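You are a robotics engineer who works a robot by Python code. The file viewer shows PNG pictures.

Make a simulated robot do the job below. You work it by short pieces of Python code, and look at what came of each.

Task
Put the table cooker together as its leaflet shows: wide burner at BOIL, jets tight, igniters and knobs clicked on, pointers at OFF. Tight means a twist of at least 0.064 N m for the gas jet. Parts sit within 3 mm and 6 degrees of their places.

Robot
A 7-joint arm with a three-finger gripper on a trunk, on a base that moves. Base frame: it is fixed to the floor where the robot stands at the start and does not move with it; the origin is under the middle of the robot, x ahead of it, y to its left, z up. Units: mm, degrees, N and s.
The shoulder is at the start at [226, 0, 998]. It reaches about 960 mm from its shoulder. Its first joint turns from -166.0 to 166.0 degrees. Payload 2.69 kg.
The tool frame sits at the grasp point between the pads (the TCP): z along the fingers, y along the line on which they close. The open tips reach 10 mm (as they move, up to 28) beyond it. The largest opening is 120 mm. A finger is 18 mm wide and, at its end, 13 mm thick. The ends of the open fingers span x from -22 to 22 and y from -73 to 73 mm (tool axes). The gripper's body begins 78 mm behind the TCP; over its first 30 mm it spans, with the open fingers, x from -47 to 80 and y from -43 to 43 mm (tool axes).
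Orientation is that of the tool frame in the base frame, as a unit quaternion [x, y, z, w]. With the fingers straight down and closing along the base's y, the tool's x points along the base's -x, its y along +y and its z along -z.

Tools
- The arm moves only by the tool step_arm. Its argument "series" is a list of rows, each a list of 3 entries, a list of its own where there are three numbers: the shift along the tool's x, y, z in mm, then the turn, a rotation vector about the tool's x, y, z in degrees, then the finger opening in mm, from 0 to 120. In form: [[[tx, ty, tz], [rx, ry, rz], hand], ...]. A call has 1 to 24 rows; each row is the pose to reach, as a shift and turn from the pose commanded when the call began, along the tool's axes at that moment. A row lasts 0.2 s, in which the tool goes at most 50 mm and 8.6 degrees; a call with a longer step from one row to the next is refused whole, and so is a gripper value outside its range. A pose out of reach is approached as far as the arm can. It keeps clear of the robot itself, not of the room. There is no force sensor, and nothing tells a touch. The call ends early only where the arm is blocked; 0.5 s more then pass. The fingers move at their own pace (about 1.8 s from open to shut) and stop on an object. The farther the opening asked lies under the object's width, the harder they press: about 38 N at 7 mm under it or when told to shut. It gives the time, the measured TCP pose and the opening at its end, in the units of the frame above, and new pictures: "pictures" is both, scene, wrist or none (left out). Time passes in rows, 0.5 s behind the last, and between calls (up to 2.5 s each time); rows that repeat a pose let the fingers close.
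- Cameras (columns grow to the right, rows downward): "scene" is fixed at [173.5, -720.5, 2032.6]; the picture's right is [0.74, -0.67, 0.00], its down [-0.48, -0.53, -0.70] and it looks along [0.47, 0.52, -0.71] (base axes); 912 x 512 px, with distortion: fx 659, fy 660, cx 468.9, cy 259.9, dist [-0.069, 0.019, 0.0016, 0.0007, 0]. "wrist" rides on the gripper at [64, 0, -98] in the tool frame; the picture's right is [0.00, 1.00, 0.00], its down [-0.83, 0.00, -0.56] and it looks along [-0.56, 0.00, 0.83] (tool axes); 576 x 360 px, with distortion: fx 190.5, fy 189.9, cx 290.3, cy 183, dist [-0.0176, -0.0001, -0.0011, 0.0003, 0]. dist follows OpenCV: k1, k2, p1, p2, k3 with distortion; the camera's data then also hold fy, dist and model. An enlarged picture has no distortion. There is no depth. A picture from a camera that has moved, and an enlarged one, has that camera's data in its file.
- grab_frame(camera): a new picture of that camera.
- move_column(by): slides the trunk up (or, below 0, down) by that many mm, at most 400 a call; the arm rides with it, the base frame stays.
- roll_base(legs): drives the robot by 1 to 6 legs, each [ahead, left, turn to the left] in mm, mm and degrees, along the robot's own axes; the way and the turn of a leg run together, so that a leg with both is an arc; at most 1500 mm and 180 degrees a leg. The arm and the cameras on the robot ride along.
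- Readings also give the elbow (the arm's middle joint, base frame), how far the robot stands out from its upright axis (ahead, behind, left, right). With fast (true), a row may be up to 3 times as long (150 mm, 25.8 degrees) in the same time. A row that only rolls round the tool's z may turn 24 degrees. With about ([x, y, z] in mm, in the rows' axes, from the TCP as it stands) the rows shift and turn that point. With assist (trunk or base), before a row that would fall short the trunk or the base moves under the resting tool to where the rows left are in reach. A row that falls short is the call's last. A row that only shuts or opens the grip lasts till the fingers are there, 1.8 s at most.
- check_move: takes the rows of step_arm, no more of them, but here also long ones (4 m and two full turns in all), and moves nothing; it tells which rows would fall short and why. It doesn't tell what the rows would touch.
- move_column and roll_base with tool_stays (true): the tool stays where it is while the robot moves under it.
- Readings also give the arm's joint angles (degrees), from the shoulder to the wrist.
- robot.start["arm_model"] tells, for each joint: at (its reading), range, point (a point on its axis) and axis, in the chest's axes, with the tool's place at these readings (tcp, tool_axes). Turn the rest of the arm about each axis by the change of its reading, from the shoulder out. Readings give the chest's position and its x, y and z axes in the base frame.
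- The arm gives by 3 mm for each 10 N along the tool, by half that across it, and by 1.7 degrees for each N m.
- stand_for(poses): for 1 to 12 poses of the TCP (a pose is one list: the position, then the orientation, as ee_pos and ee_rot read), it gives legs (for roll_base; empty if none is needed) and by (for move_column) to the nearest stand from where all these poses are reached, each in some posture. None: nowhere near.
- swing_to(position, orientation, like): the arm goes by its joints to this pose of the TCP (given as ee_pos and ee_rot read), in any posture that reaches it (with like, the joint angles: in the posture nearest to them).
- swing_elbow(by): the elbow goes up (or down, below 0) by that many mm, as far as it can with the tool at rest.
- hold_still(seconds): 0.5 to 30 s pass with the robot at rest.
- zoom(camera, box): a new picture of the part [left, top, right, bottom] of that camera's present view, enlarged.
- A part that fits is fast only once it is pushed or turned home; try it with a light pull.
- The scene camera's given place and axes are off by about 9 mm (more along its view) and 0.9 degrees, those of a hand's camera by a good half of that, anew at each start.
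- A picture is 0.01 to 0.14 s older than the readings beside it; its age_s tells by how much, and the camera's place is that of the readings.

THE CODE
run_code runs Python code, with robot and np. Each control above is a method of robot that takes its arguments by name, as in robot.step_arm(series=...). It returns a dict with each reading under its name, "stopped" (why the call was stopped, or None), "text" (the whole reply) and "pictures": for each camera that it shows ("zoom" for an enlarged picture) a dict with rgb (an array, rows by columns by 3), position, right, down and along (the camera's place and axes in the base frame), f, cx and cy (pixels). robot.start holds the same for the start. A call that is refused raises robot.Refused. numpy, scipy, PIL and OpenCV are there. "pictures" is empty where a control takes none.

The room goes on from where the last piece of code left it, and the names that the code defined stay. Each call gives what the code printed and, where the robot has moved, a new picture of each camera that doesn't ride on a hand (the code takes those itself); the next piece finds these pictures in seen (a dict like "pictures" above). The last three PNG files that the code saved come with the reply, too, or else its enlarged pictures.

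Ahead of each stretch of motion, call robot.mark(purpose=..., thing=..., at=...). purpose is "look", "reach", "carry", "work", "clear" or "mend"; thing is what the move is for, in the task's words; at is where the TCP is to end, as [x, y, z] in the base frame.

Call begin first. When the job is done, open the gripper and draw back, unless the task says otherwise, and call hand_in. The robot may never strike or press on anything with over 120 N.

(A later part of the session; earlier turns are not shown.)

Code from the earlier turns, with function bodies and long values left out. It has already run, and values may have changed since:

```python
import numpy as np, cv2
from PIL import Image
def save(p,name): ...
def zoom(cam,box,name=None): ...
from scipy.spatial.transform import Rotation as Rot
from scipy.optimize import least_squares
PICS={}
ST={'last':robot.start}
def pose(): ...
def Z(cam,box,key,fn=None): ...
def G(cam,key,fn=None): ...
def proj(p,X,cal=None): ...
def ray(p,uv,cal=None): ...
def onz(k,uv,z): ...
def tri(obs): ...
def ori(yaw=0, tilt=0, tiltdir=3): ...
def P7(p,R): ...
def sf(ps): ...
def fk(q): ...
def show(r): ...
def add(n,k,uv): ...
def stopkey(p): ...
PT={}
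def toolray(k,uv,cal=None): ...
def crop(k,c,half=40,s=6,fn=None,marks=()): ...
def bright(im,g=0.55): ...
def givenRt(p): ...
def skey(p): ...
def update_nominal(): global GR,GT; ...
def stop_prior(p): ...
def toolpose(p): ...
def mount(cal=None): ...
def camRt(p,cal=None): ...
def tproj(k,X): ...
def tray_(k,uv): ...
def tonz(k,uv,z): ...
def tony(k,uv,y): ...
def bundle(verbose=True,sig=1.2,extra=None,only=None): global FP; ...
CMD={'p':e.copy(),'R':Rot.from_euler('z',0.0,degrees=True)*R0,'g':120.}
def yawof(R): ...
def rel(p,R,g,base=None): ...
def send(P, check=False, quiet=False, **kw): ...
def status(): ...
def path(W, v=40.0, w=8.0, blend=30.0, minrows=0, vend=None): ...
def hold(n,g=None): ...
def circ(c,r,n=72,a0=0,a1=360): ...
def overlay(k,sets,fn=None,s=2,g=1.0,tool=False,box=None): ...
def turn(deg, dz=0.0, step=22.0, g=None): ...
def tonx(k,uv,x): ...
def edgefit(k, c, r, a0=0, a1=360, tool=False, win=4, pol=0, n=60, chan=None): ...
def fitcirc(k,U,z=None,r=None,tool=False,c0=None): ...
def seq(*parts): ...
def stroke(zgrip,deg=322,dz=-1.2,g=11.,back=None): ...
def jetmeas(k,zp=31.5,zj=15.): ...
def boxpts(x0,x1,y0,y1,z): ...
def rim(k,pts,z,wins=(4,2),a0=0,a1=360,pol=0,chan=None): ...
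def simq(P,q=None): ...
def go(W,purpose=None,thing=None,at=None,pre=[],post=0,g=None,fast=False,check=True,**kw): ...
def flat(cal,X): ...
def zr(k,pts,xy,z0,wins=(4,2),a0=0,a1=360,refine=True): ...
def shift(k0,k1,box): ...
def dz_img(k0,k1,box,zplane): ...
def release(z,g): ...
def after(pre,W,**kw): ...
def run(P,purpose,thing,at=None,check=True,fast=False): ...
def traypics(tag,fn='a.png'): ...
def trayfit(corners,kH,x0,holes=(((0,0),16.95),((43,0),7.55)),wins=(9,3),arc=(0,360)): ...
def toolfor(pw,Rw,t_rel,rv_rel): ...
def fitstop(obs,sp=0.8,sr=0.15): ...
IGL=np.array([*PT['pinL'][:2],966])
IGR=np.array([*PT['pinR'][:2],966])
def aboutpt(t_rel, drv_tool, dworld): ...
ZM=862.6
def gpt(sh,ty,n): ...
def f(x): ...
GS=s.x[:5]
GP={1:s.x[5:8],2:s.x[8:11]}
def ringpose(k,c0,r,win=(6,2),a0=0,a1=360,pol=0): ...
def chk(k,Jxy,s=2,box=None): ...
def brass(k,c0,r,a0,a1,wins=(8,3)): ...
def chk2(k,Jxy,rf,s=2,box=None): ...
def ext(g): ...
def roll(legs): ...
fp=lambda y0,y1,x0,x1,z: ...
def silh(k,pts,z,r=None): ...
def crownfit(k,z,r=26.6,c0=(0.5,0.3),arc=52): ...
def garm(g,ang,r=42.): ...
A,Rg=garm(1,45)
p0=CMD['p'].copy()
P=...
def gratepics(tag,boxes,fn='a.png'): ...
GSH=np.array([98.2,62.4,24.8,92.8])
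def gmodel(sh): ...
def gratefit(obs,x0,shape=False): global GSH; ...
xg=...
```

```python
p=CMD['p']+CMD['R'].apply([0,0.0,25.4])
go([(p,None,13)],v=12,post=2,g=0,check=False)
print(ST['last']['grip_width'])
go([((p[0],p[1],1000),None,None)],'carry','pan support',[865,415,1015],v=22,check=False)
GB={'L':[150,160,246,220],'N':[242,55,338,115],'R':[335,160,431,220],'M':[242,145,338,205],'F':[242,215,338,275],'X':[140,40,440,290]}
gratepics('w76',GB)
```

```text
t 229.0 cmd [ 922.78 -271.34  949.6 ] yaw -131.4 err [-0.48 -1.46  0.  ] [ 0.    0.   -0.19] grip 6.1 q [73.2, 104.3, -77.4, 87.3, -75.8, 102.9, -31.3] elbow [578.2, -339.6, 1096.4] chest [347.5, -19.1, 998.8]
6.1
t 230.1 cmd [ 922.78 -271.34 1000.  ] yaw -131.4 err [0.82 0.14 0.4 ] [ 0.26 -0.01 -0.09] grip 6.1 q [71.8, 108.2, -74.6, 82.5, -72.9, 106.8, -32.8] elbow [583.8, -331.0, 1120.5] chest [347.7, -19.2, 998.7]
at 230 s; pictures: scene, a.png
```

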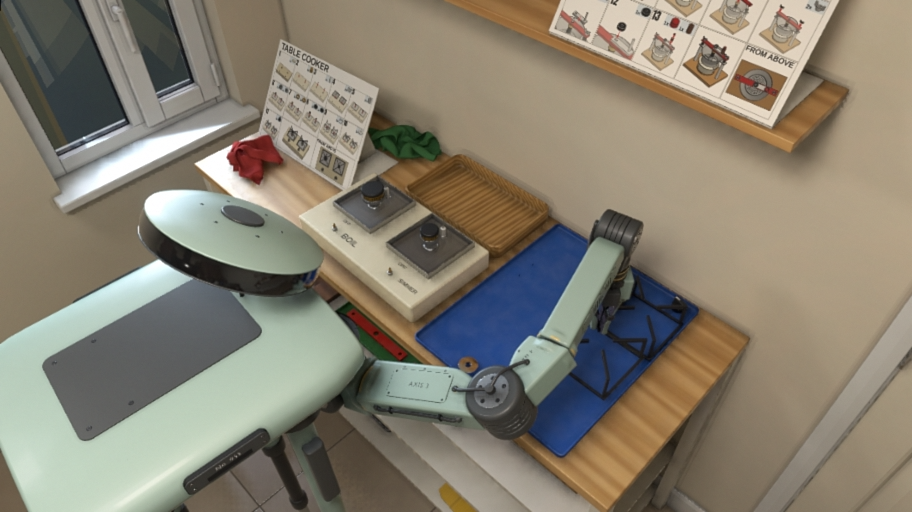

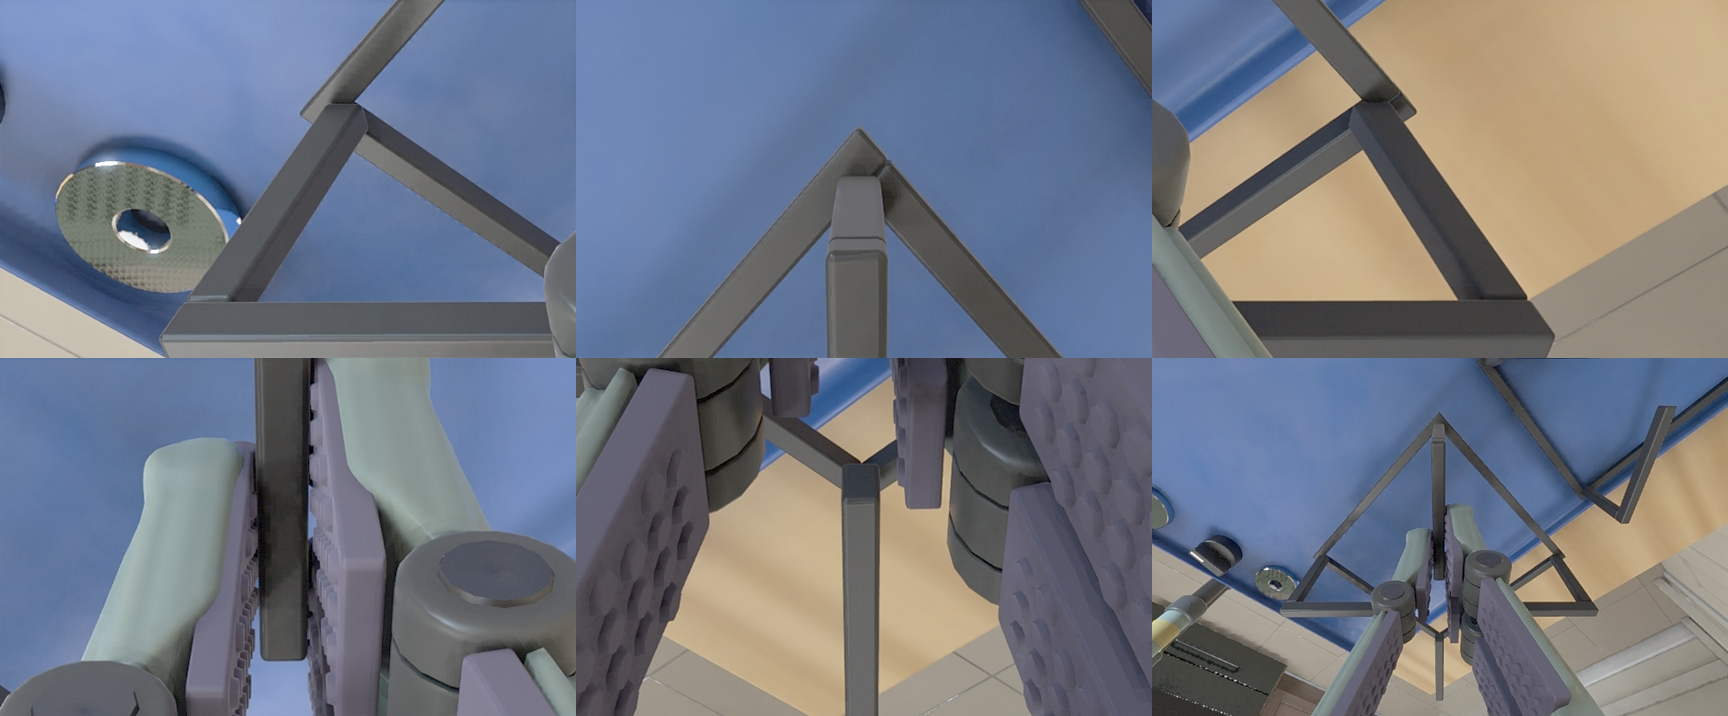

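```python
xg=gratefit([('Nc','w76N',(283,128)),('No','w76N',(281,254)),('Ni','w76M',(284,302)),('Fi','w76F',(285,143)),('Ln','w76L',(160,337)),('Rn','w76R',(402,337)),('Lc','w76L',(300,114)),('Rc','w76R',(266,112))],[-42,0,18,0,0,0])
def sqfit(P):
    P=np.array(P); c=P.mean(0); d=[P[0]-P[3],P[1]-P[2]]; v=d[0]+d[1]; w=(P[0]-P[1])+(P[3]-P[2])
    return c,(np.degrees(np.arctan2(v[1],v[0]))+np.degrees(np.arctan2(w[1],w[0]))-90)/2,np.linalg.norm(v)/2,np.linalg.norm(w)/2
print('L',sqfit([onz('s34',uv,940.7) for uv in [(299,26),(484,155),(261,290),(77,154)]]),onz('s34',(339,78),966)-IGL)
print('R',sqfit([onz('s34',uv,940.7) for uv in [(564,210),(775,355),(548,510),(338,353)]]),onz('s34',(618,273),966)-IGR)
```

```text
grate [-41.92  -0.06  17.76  -0.24   0.12  -0.08] res [ 0.6  1.3 -0.   0.4 -0.5  0.9 -0.1  0.9 -2.6 -0.4  4.3 -1.7  2.  -1.8 -2.  -1.2]
L (array([837.19, 382.77, 940.7 ]), np.float64(2.74787253994446), np.float64(147.21648988819965), np.float64(149.1220145930457)) [-0.77 -0.26  0.  ]
R (array([847.48, 172.67, 940.7 ]), np.float64(2.598653006006039), np.float64(147.62097297363215), np.float64(149.5032070564263)) [-0.91 -0.5   0.  ]
at 230 s; pictures: none, as the robot has not moved
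```

```python
S=PT['studL']; Rw=ori(2.75+45-180); pt,Rt=toolfor([S[0]-0.7,S[1]-0.2,1017],Rw,xg[:3],[0,0,xg[5]]); print(pt)
p0=CMD['p'].copy()
W=[((p0[0]-3,p0[1]+3,1060),None,None),((900,-60,1088),None,None),((pt[0],pt[1],1088),Rt,None),(pt,None,None)]
print(simq(path(W))[::3])
go(W,'carry','pan support',[pt[0],pt[1],1015],v=42,blend=12)
GB={'L':[150,160,246,220],'N':[242,45,338,105],'R':[335,160,431,220],'M':[242,145,338,205],'F':[242,215,338,275],'X':[140,40,440,290]}
gratepics('w77',GB)
```

```text
[ 864.85  414.17 1034.76]
[[  71.51  109.43  -73.9    81.3   -72.32  107.98  -33.3   586.11 -327.72 1127.57]
 [  68.03  115.05  -69.91   83.22  -65.75  111.04  -24.41  598.19 -304.9  1162.01]
 [  61.27  119.34  -68.45   89.61  -58.99  108.88   -9.36  623.98 -273.49 1186.31]
 [  48.91  121.01  -68.29   91.37  -56.75  107.75    5.38  670.57 -225.63 1195.26]
 [  32.05  121.01  -70.34   87.62  -58.11  108.03   17.98  721.56 -152.1  1194.24]
 [  13.01  121.    -75.4    77.68  -61.16  108.73   25.55  751.6   -54.93 1191.69]
 [  -8.63  120.61  -83.3    59.51  -65.62  110.19   26.55  746.88   61.04 1185.51]
 [ -13.25  116.33  -86.61   59.54  -68.35  105.71   28.86  753.01   88.27 1160.18]]
t 234.7 cmd [ 864.85  414.17 1034.76] yaw -132.3 err [-0.25  0.43  0.54] [0.1  0.05 0.13] grip 6.1 q [-13.4, 116.9, -87.5, 59.1, -67.5, 105.2, 28.2] elbow [751.9, 88.5, 1164.5] chest [346.5, -18.8, 998.5]
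at 235 s; pictures: scene, a.png
```

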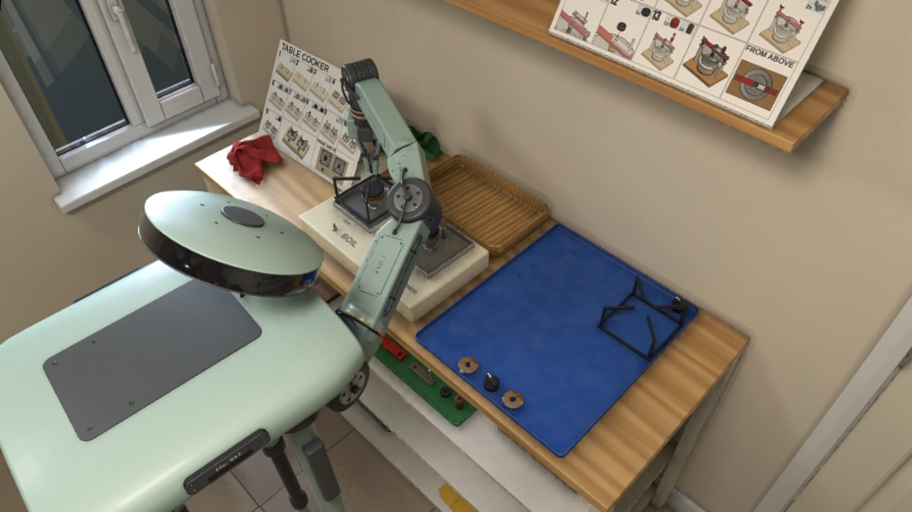

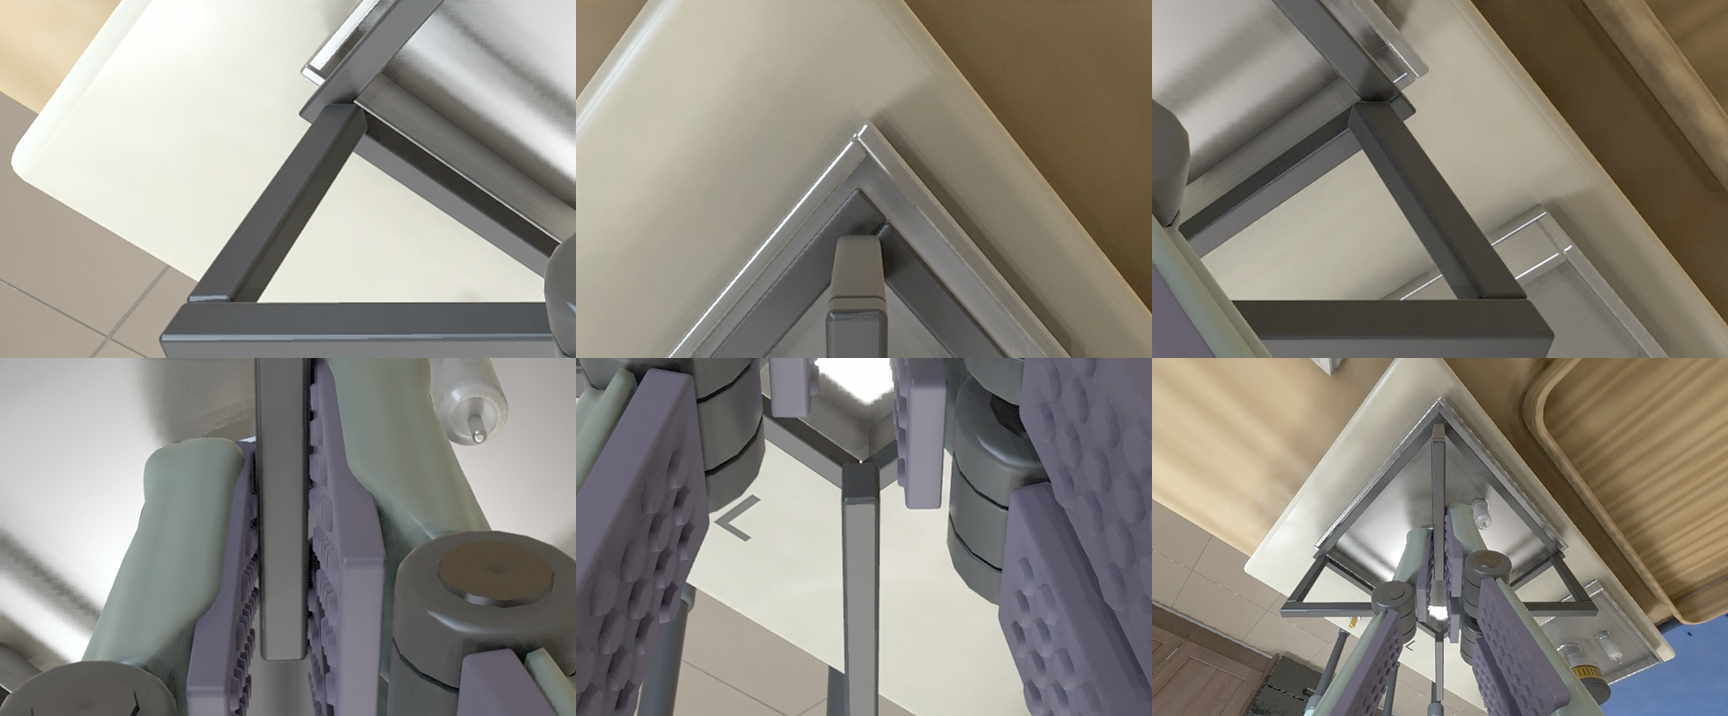

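```python
def traycorners(obs,z0):
    M={'N':(105.6,0,0),'L':(0,-105.6,0),'R':(0,105.6,0)}
    f=lambda x:np.concatenate([tproj(k,x[:3]+Rot.from_euler('z',x[3],degrees=True).apply(M[n]))-uv for n,k,uv in obs]+[[(x[2]-z0)/.7]])
    s=least_squares(f,[-42,0,z0,0]); print('tray',s.x,s.fun.round(1)); return s.x
e,Re=toolpose(PICS['w77N']); z0=e[2]-940.7; print(z0)
xt=traycorners([('N','w77N',(291,119)),('L','w77L',(300,70)),('R','w77R',(276,73))],z0)
foot=xg[:3]+Rot.from_rotvec(np.radians(xg[3:])).apply([0,0,68.6]); d=xt[:3]-foot; print(d,xt[3]-xg[5]); assert np.linalg.norm(d[:2])<2.5
p1,R1=aboutpt(foot,[0,0,xt[3]-xg[5]],CMD['R'].apply([d[0],d[1],2]))
go([(p1,R1,None),(p1-[0,0,d[2]-2+11.8+0.7],None,None)],v=6,blend=1,check=False)
gratepics('w78',GB); print(toolpose(PICS['w78N'])[0]-CMD['p']); Z('scene',[320,160,420,240],'s35','b.png')
```

```text
95.19100808744065
tray [-41.22   1.23  94.56   0.11] [ 1.9  1.6 -2.3  0.7 -0.2 -3.  -0.9]
[0.55 1.   8.21] 0.18864981540347595
t 235.8 cmd [ 866.06  413.81 1014.05] yaw -132.5 err [ 1.04 -0.01 -0.15] [-0.05  0.1  -0.09] grip 6.1 q [-12.1, 115.4, -88.0, 61.9, -68.0, 103.3, 29.6] elbow [753.7, 80.9, 1151.9] chest [346.4, -18.9, 998.6]
[ 0.98 -0.19  0.09]
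at 236 s; pictures: scene, a.png, b.png
```

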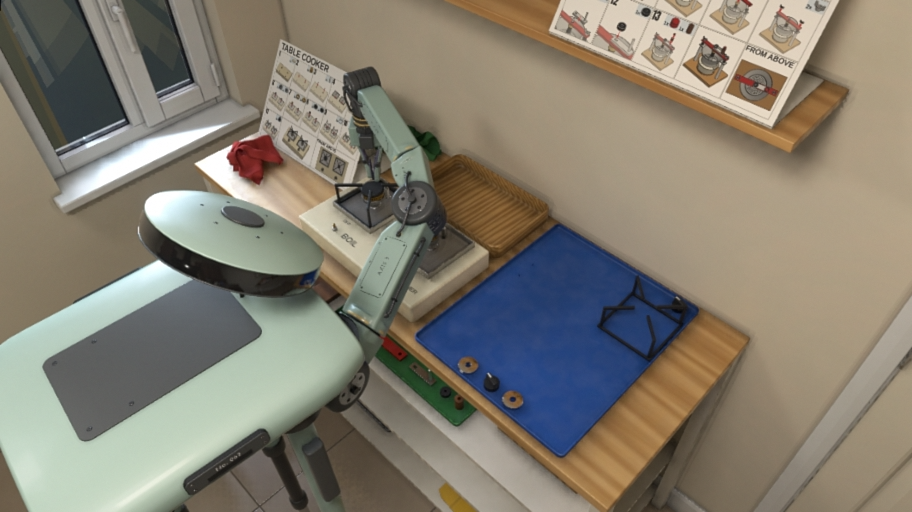

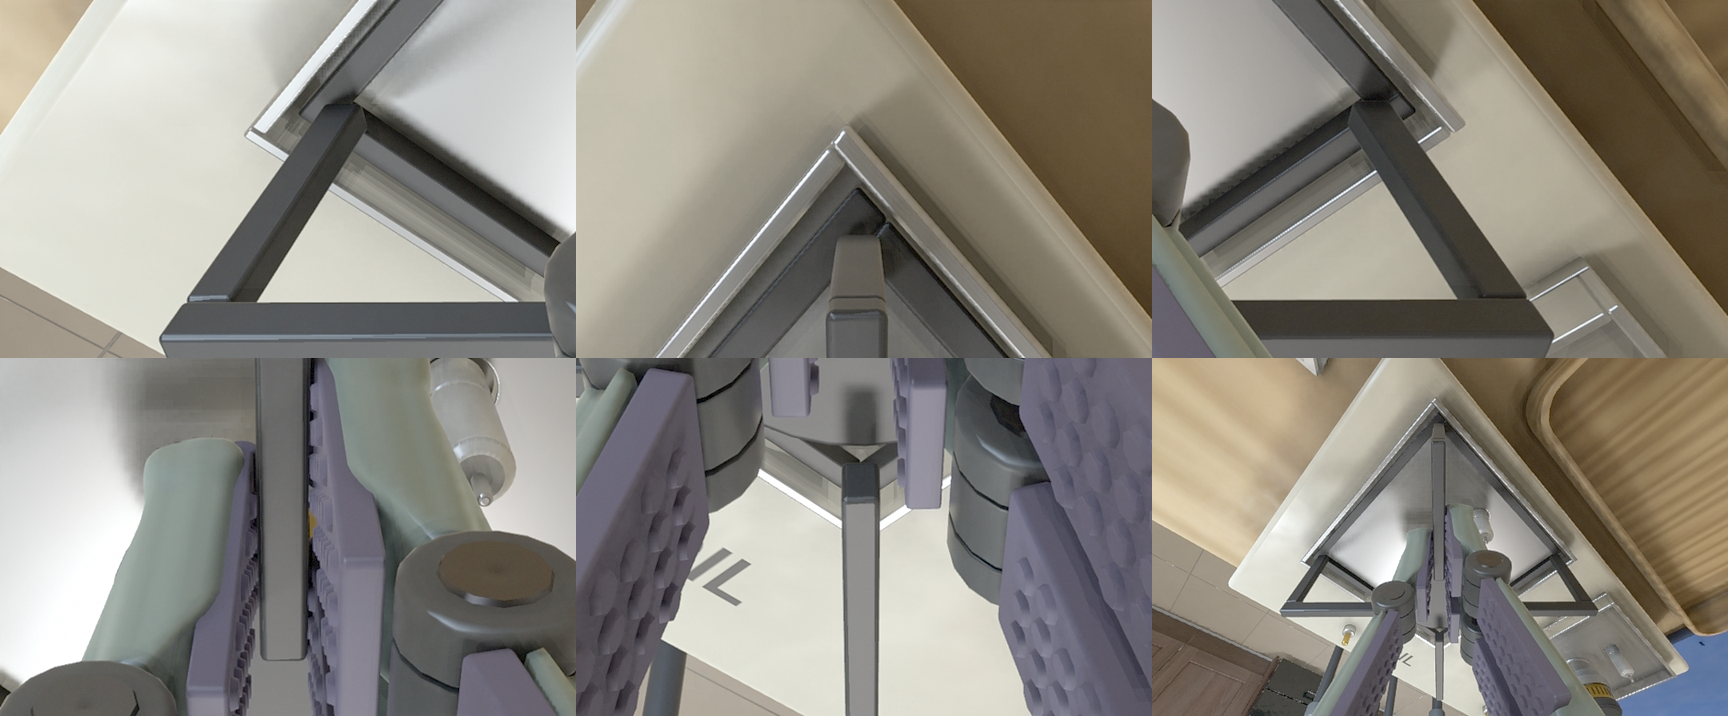

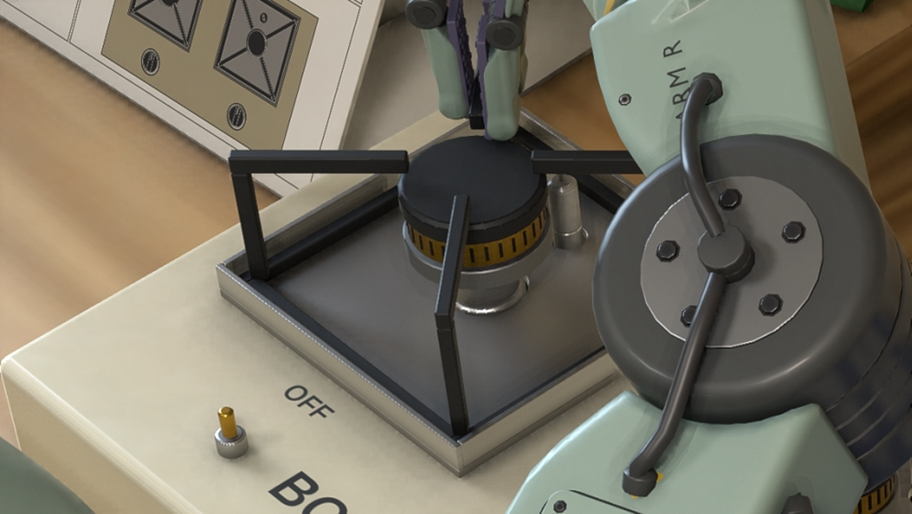

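```python
e,Re=toolpose(PICS['w78N']); xt=traycorners([('N','w78N',(269,123)),('L','w78L',(245,133)),('R','w78R',(314,128))],e[2]-940.7)
low=xg[:3]+Rot.from_rotvec(np.radians(xg[3:])).apply([0,0,62.6]); print(xt[:3]-low, foot[2]-xt[2], tonz('w78M',(484,143),e[2]-966),Re.inv().apply(IGL-e))
```

```text
tray [-41.14  -0.72  73.38  -0.42] [ 2.4  2.1 -3.3  1.1  0.1 -4.  -0.1]
[ 0.64 -0.93 -6.98] 12.979964605632674 [-11.46  29.1   48.14] [-11.71  29.12  48.12]
at 236 s; pictures: none, as the robot has not moved
```

```python
A,Rg=garm(2,135); print(A,yawof(Rg)); p0=CMD['p']+CMD['R'].apply([0.5,-0.8,-0.9]); R_=CMD['R']
pre=[(p0,R_,0.),(p0,R_,18.)]
P=after(pre,[((p0[0],p0[1],1052),None,18),((A[0]-25,A[1]+100,1048),ori(-52),None),((A[0],A[1],1015),Rg,None),((A[0],A[1],975),None,None)],v=48,w=8.3,blend=12)
print(len(P),simq(P)[-1]); run(P,'reach','pan support',[A[0],A[1],950])
gratepics('w79',{'L':[160,150,256,210],'N':[242,60,338,120],'R':[325,150,421,210],'M':[242,135,338,195],'F':[242,205,338,265],'X':[140,40,440,290]}); Z('scene',[320,160,420,240],'s36','b.png')
```

```text
[1040.   -262.63  930.96] -40.75629521407765
21 [  49.87  105.58  -80.23   53.08  -83.    106.99 -133.72  695.15 -260.89 1101.09]
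t 240.6 cmd [1040.   -262.63  975.  ] yaw -40.8 err [ 0.3   0.73 -1.4 ] [-0.03  0.25 -0.21] grip 18.0 q [49.7, 105.0, -78.9, 53.2, -84.3, 107.8, -133.3] elbow [698.0, -263.8, 1098.7] chest [346.5, -18.9, 998.0]
at 241 s; pictures: scene, a.png, b.png
```

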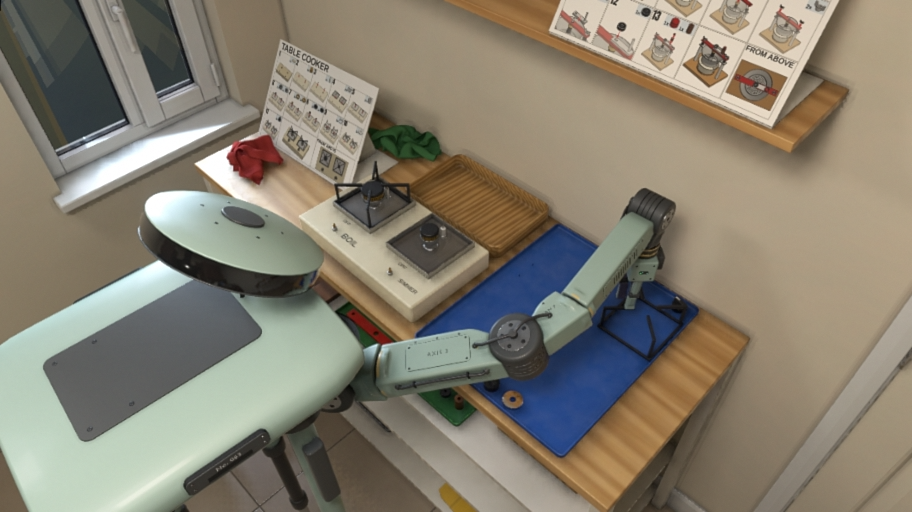

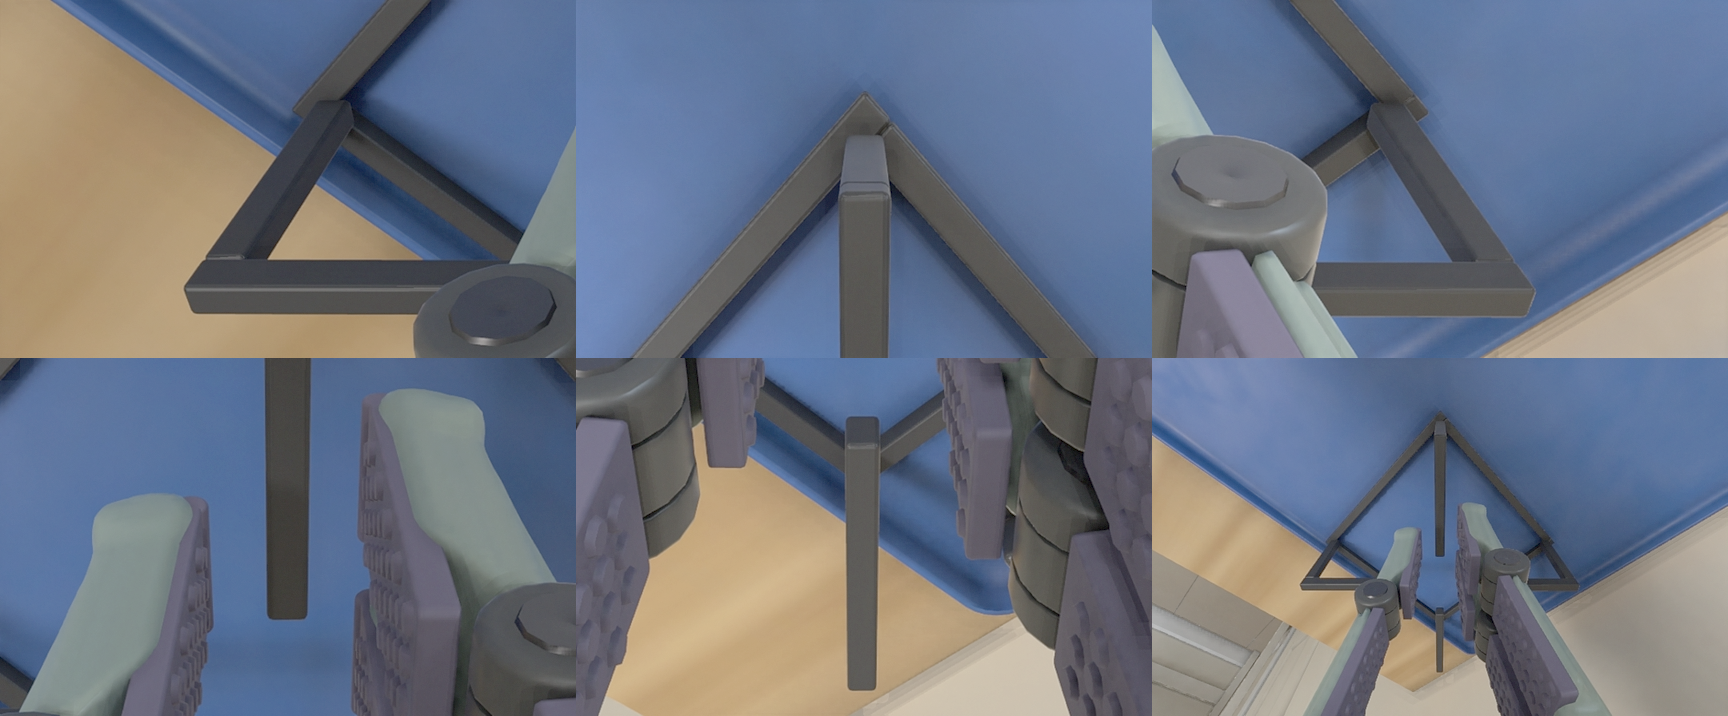

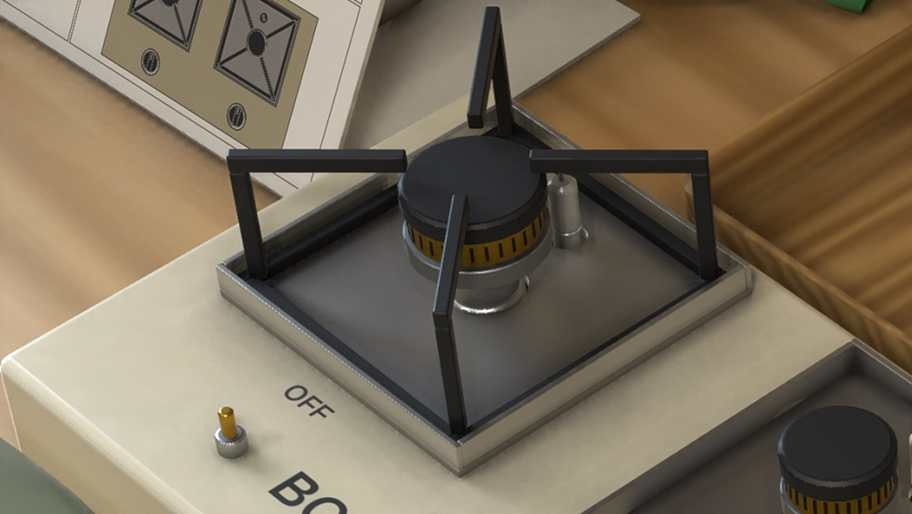

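```python
x2=gratefit([('Nc','w79N',(290,92)),('No','w79N',(289,193)),('Ni','w79M',(288,261)),('Fo','w79F',(286,332)),('Fi','w79F',(287,89)),('Lf','w79L',(192,313)),('Ln','w79L',(184,290)),('Rn','w79R',(383,291)),('Rf','w79R',(376,316)),('Lc','w79L',(292,109)),('Rc','w79R',(277,111))],[-42,0,44,0,0,0])
ya=tonz('w79M',(288,150),x2[2])[1]; print(ya)
p=CMD['p']+CMD['R'].apply([x2[0]+42,ya,x2[2]-17.8])
go([(p,CMD['R']*Rot.from_euler('z',x2[5],degrees=True),13)],v=12,post=2,g=0,check=False)
print(ST['last']['grip_width'])
if 5<ST['last']['grip_width']<8:
    S=PT['studR']; Rw=ori(2.65+135-180); pt,Rt=toolfor([S[0],S[1]-0.3,1017.5],Rw,[-42,0,17.8],[0,0,0]); p0=CMD['p'].copy()
    W=[((p0[0],p0[1],1005),None,None),((960,-130,1088),None,None),((pt[0],pt[1],1088),Rt,None),(pt,None,None)]
    go(W,'carry','pan support',[pt[0],pt[1],1015],v=42,blend=12)
    gratepics('w80',GB)
```

```text
grate [-42.74   0.44  42.94  -0.22   0.06   0.17] res [-0.6  0.4  0.4  0.3 -0.3  0.2  0.3 -0.1 -0.  -0.4  0.4  3.3 -2.5 -3.4  3.5 -1.8 -0.5  2.7  1.3 -0.7 -1.1 -0.2]
0.5680480811881815
t 242.6 cmd [1040.93 -262.69  949.86] yaw -40.9 err [-0.93 -0.81  0.84] [-0.13  0.29 -0.04] grip 6.0 q [50.9, 102.9, -79.6, 56.2, -84.8, 105.9, -131.9] elbow [691.3, -267.8, 1086.9] chest [346.4, -18.9, 998.0]
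6.0
t 246.5 cmd [ 816.44  201.23 1035.3 ] yaw -42.3 err [ 0.36  1.87 -1.2 ] [0.04 0.11 0.26] grip 6.0 q [27.1, 115.4, -68.0, 101.6, -59.8, 104.2, -54.5] elbow [746.8, -138.0, 1165.8] chest [346.5, -18.9, 998.6]
at 247 s; pictures: scene, a.png
```

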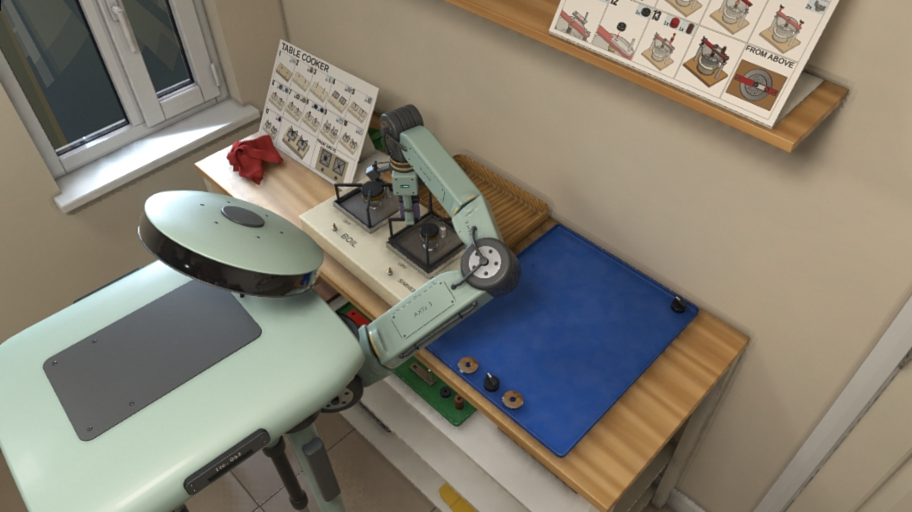

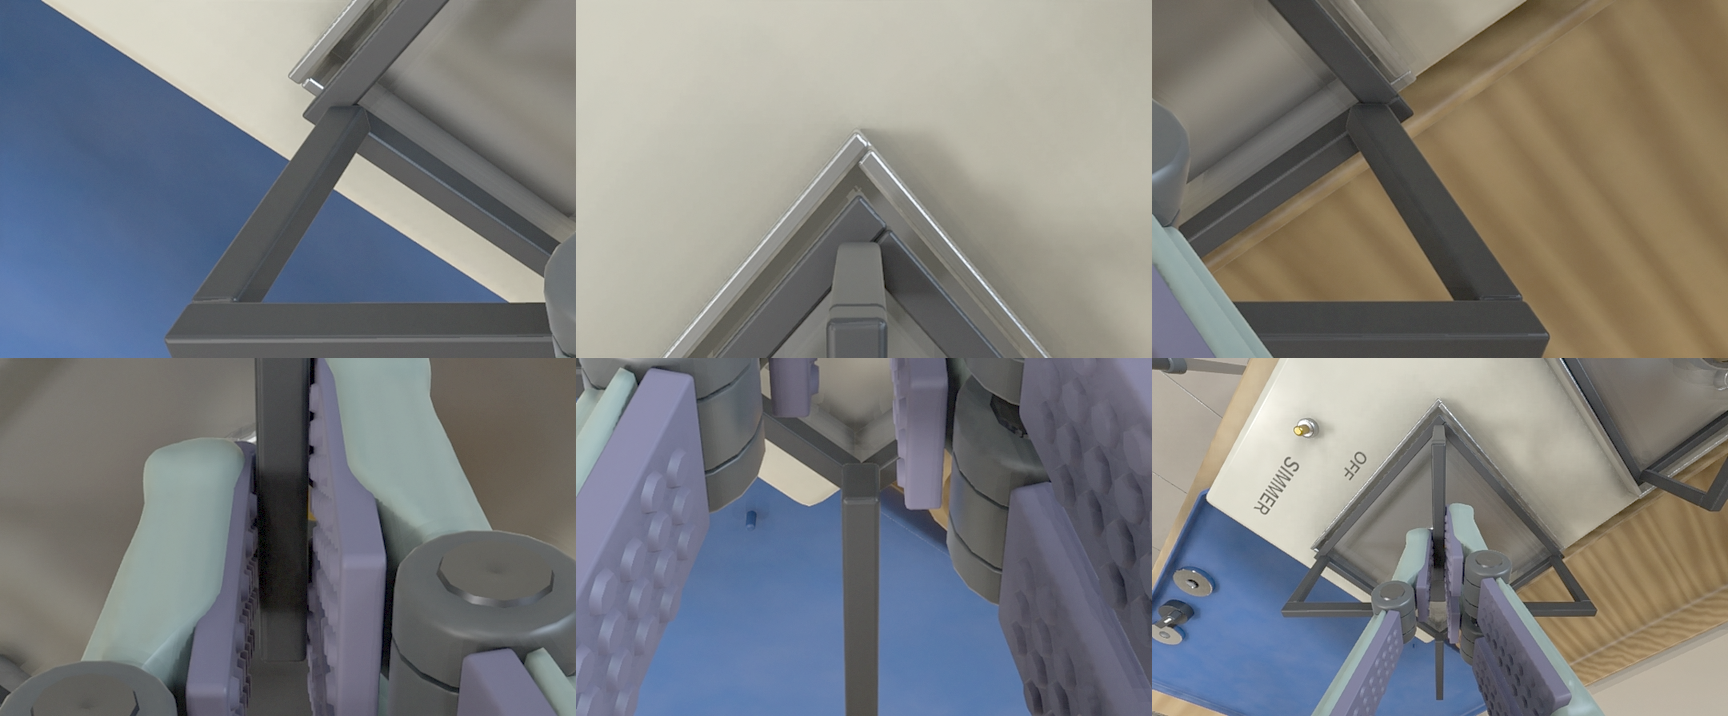

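```python
xg=gratefit([('Nc','w80N',(283,195)),('No','w80N',(281,320)),('Ni','w80M',(284,303)),('Fi','w80F',(285,142)),('Ln','w80L',(165,338)),('Rn','w80R',(397,337)),('Lc','w80L',(302,116)),('Rc','w80R',(262,114))],[-42,0,18,0,0,0])
e,Re=toolpose(PICS['w80N']); z0=e[2]-940.7; print(z0)
xt=traycorners([('N','w80N',(282,127)),('L','w80L',(287,76)),('R','w80R',(266,77))],z0)
foot=xg[:3]+Rot.from_rotvec(np.radians(xg[3:])).apply([0,0,68.6]); d=xt[:3]-foot; print(d,xt[3]-xg[5]); assert np.linalg.norm(d[:2])<2.5
p1,R1=aboutpt(foot,[0,0,0.5*(xt[3]-xg[5])],CMD['R'].apply([d[0],d[1],2]))
go([(p1,R1,None),(p1-[0,0,d[2]-2+11.8+0.7],None,None)],v=6,blend=1,check=False)
gratepics('w81',GB); print(toolpose(PICS['w81N'])[0]-CMD['p'])
```

```text
grate [-42.7   -0.06  18.54  -0.18  -0.04  -0.07] res [ 0.3  1.1  0.1  0.6 -0.5  0.7 -0.2  1.6 -3.3 -0.8  4.2 -2.   2.4 -1.5 -1.6 -1.4]
93.77154423025195
tray [-42.03  -0.66  93.68   0.25] [-0.3  0.4 -0.1 -0.6  0.5 -0.  -0.1]
[ 0.72 -0.82  6.54] 0.3265769391703284
t 247.6 cmd [ 815.43  201.2  1016.26] yaw -42.5 err [ 0.97  0.2  -0.56] [ 0.15  0.07 -0.2 ] grip 6.0 q [27.7, 114.0, -69.2, 103.9, -60.9, 102.4, -53.4] elbow [750.3, -144.4, 1157.7] chest [346.7, -18.9, 998.5]
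[ 0.67  0.45 -0.42]
at 248 s; pictures: scene, a.png
```

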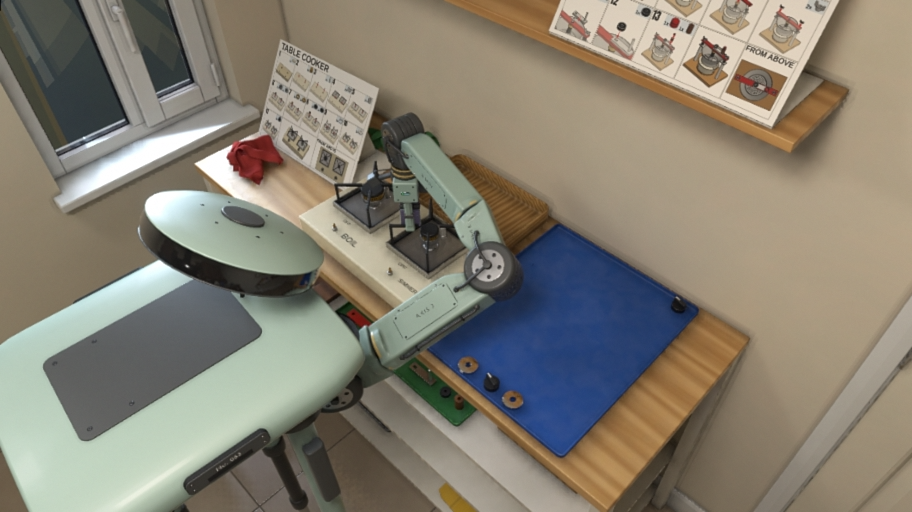

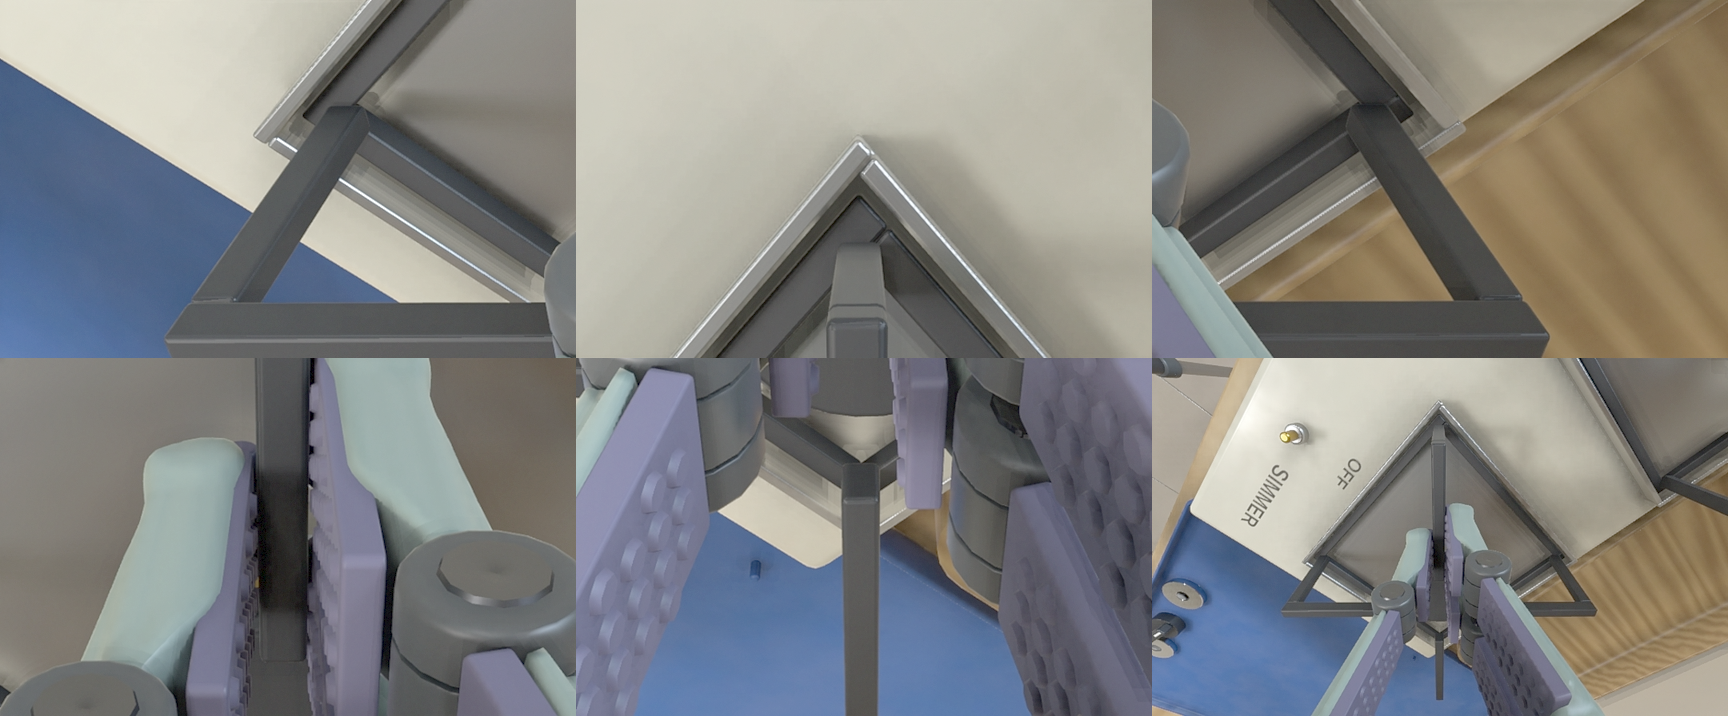

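```python
Image.fromarray(np.hstack([bright(PICS[k]['rgb'],.7) for k in ('w71w1','w71k','w71w2')])).save('a.png')
Z('scene',[450,350,530,415],'s37','b.png')
S=PT['shaftR']
Image.fromarray(np.hstack([overlay('w4b',[circ(S,3,24),circ(S-[0,0,11],3.5,24),circ(S-[0,0,11],6.5),circ(S-[0,0,20],6.5)],s=3,box=(170,90,400,260)),overlay('w48b',[circ(S,3,24),circ(S-[0,0,11],3.5,24),circ(S-[0,0,11],6.5),circ(S-[0,0,20],6.5)],s=3,box=(230,90,460,260))])).save('c.png')
print(PT['shaftR'],PT['shaftL'])
```

```text
[722.87 166.94 945.1 ] [712.57 376.93 945.13]
at 248 s; pictures: a.png, b.png, c.png
```

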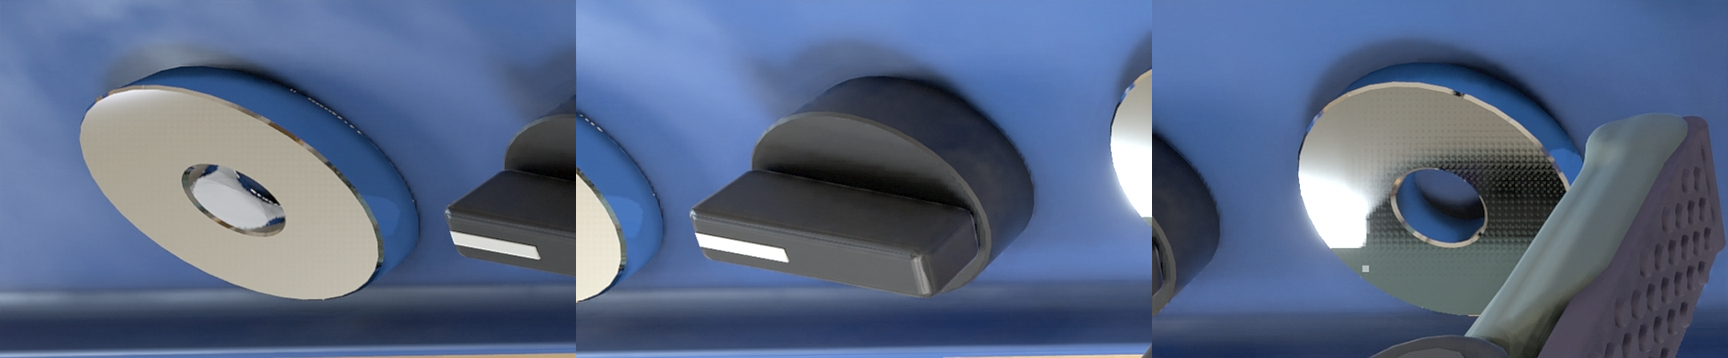

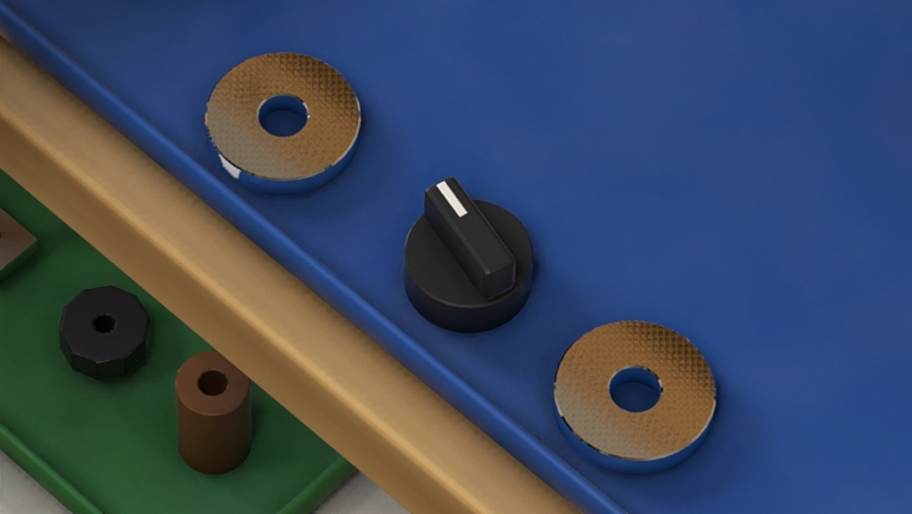

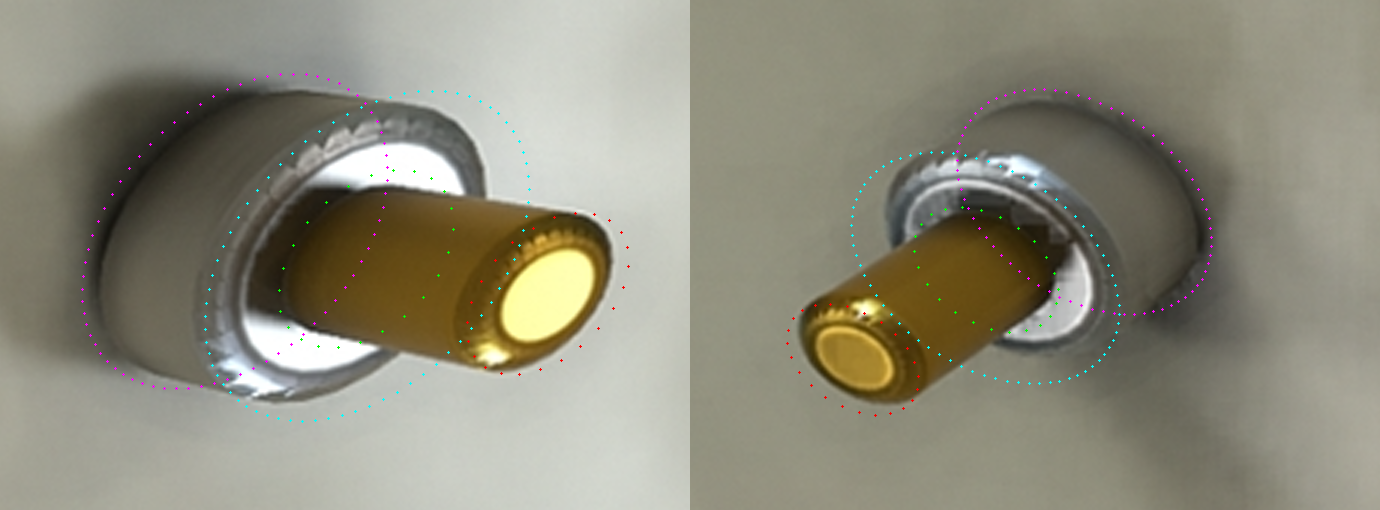

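```python
ZW=871.3
w1,r,_=rim('s37',[(205,115),(283,53),(361,115),(285,179)],ZW); w1b,r,_=rim('w71w1',[(80,135),(135,87),(382,255),(325,299)],ZW); rim('w71w1',[(182,182),(210,164),(286,218),(262,237)],ZW)
w2,r,_=rim('s37',[(554,390),(635,321),(717,390),(637,461)],ZW); w2b,r,_=rim('w71w2',[(146,170),(245,84),(400,165),(300,315)],ZW,a0=-60,a1=170)
print('front rim',onz('w71w1',(100,355),874),onz('w71k',(500,350),874),onz('w71',(280,205),874))
# knob model: disc r, top z; bar half length, half width, top z
def kpt(x,loc,o): return Rot.from_euler('z',x[o+2],degrees=True).apply(loc)+[x[o],x[o+1],0]
KO={1:[('s37','m0',(440,183)),('s37','m1',(464,215)),('w71k','m0',(121,240)),('w71k','m1',(212,255)),('w33f','m0',(187,150)),('w33f','m1',(215,215)),
       ('w71k','tRR',(350,297)),('w33f','tRL',(232,297)),('w33f','tRR',(287,306))],
    2:[('w46b','m0',(304,117)),('w46b','m1',(291,164)),('w13c','m0',(195,248)),('w13c','m1',(134,237)),('w46b','tE',(270,229))]}
for k in ('m0','m1'):
    for g in (1,2):
        print(g,k,tri([(p,uv) for p,n,uv in KO[g] if n==k]))
```

```text
s37 [ 711.02 -110.75  871.3 ] r 20.82 res 0.13 [282.79 116.05]
w71w1 [ 711.26 -109.9   871.3 ] r 20.56 res 0.03 [234.02 200.74]
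w71w1 [ 711.27 -109.88  871.3 ] r 7.18 res 0.04 [233.83 200.67]
s37 [ 720.99 -235.49  871.3 ] r 20.79 res 0.11 [635.25 389.92]
w71w2 [ 721.01 -234.98  871.3 ] r 20.56 res 0.04 [286.69 207.98]
front rim [678.32 -69.37 874.  ] [ 686.28 -198.92  874.  ] [ 690.51 -311.18  874.  ]
1 m0 (array([ 718.66, -164.08,  890.19]), [0.21936200726888555, 0.33425039752741675, 0.24774792895899025])
2 m0 (array([1181.34, -302.49,  890.56]), [0.06839542675177018, 0.06839542675174122])
1 m1 (array([ 716.35, -175.6 ,  890.18]), [0.1358298745558591, 0.42361303945618795, 0.4051723694340619])
2 m1 (array([1179.66, -314.68,  889.71]), [0.07184304743465003, 0.07184304743454965])
at 248 s; pictures: none, as the robot has not moved
```

```python
W1=np.array([711.2,-110.3,ZW]); W2=np.array([721.,-235.2,ZW]); p0=CMD['p'].copy()
P=after(hold(1,18.),[((p0[0],p0[1],1050),None,18),((745,60,1045),ori(-25),48),((W1[0],W1[1]+12,1000),ori(3.4),None),((W1[0],W1[1],960),None,None),((W1[0],W1[1],918),None,None)],v=44,w=8.3,blend=12)
print(len(P),simq(P)[-1]); run(P,'reach','washer',[W1[0],W1[1],893])
Z('wrist',[222,110,358,195],'w82a'); Z('scene',[320,160,490,290],'s38','b.png')
e,Re=toolpose(PICS['w82a']); st=Re.inv().apply(W1-e); print(st)
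c=st.copy()
for w in (9,3): c,r,e_=fitcirc('w82a',edgefit('w82a',c,20.6,tool=True,win=w,n=120),z=st[2],tool=True,c0=c)
print(c,r,e_)
overlay('w82a',[circ(c,20.6),circ(c,7.1),circ(c+[0,0,8],21)],'a.png',tool=True,s=3,g=.7,box=(140,40,440,330))
```

```text
13 [  85.28   90.14  -58.87  138.71  -65.53  109.83 -125.67  505.92 -375.41 1017.54]
t 251.1 cmd [ 711.2 -110.3  918. ] yaw 3.4 err [ 0.   0.9 -0.4] [-0.11 -0.12 -0.31] grip 47.9 q [91.4, 101.9, -63.1, 138.8, -61.8, 98.0, -131.0] elbow [470.8, -371.2, 1090.4] chest [346.5, -19.9, 996.9]
[-0.55 -0.9  46.45]
[ 0.21 -1.16 46.45] 20.738365547425435 0.11416440163560004
at 251 s; pictures: scene, b.png, a.png
```

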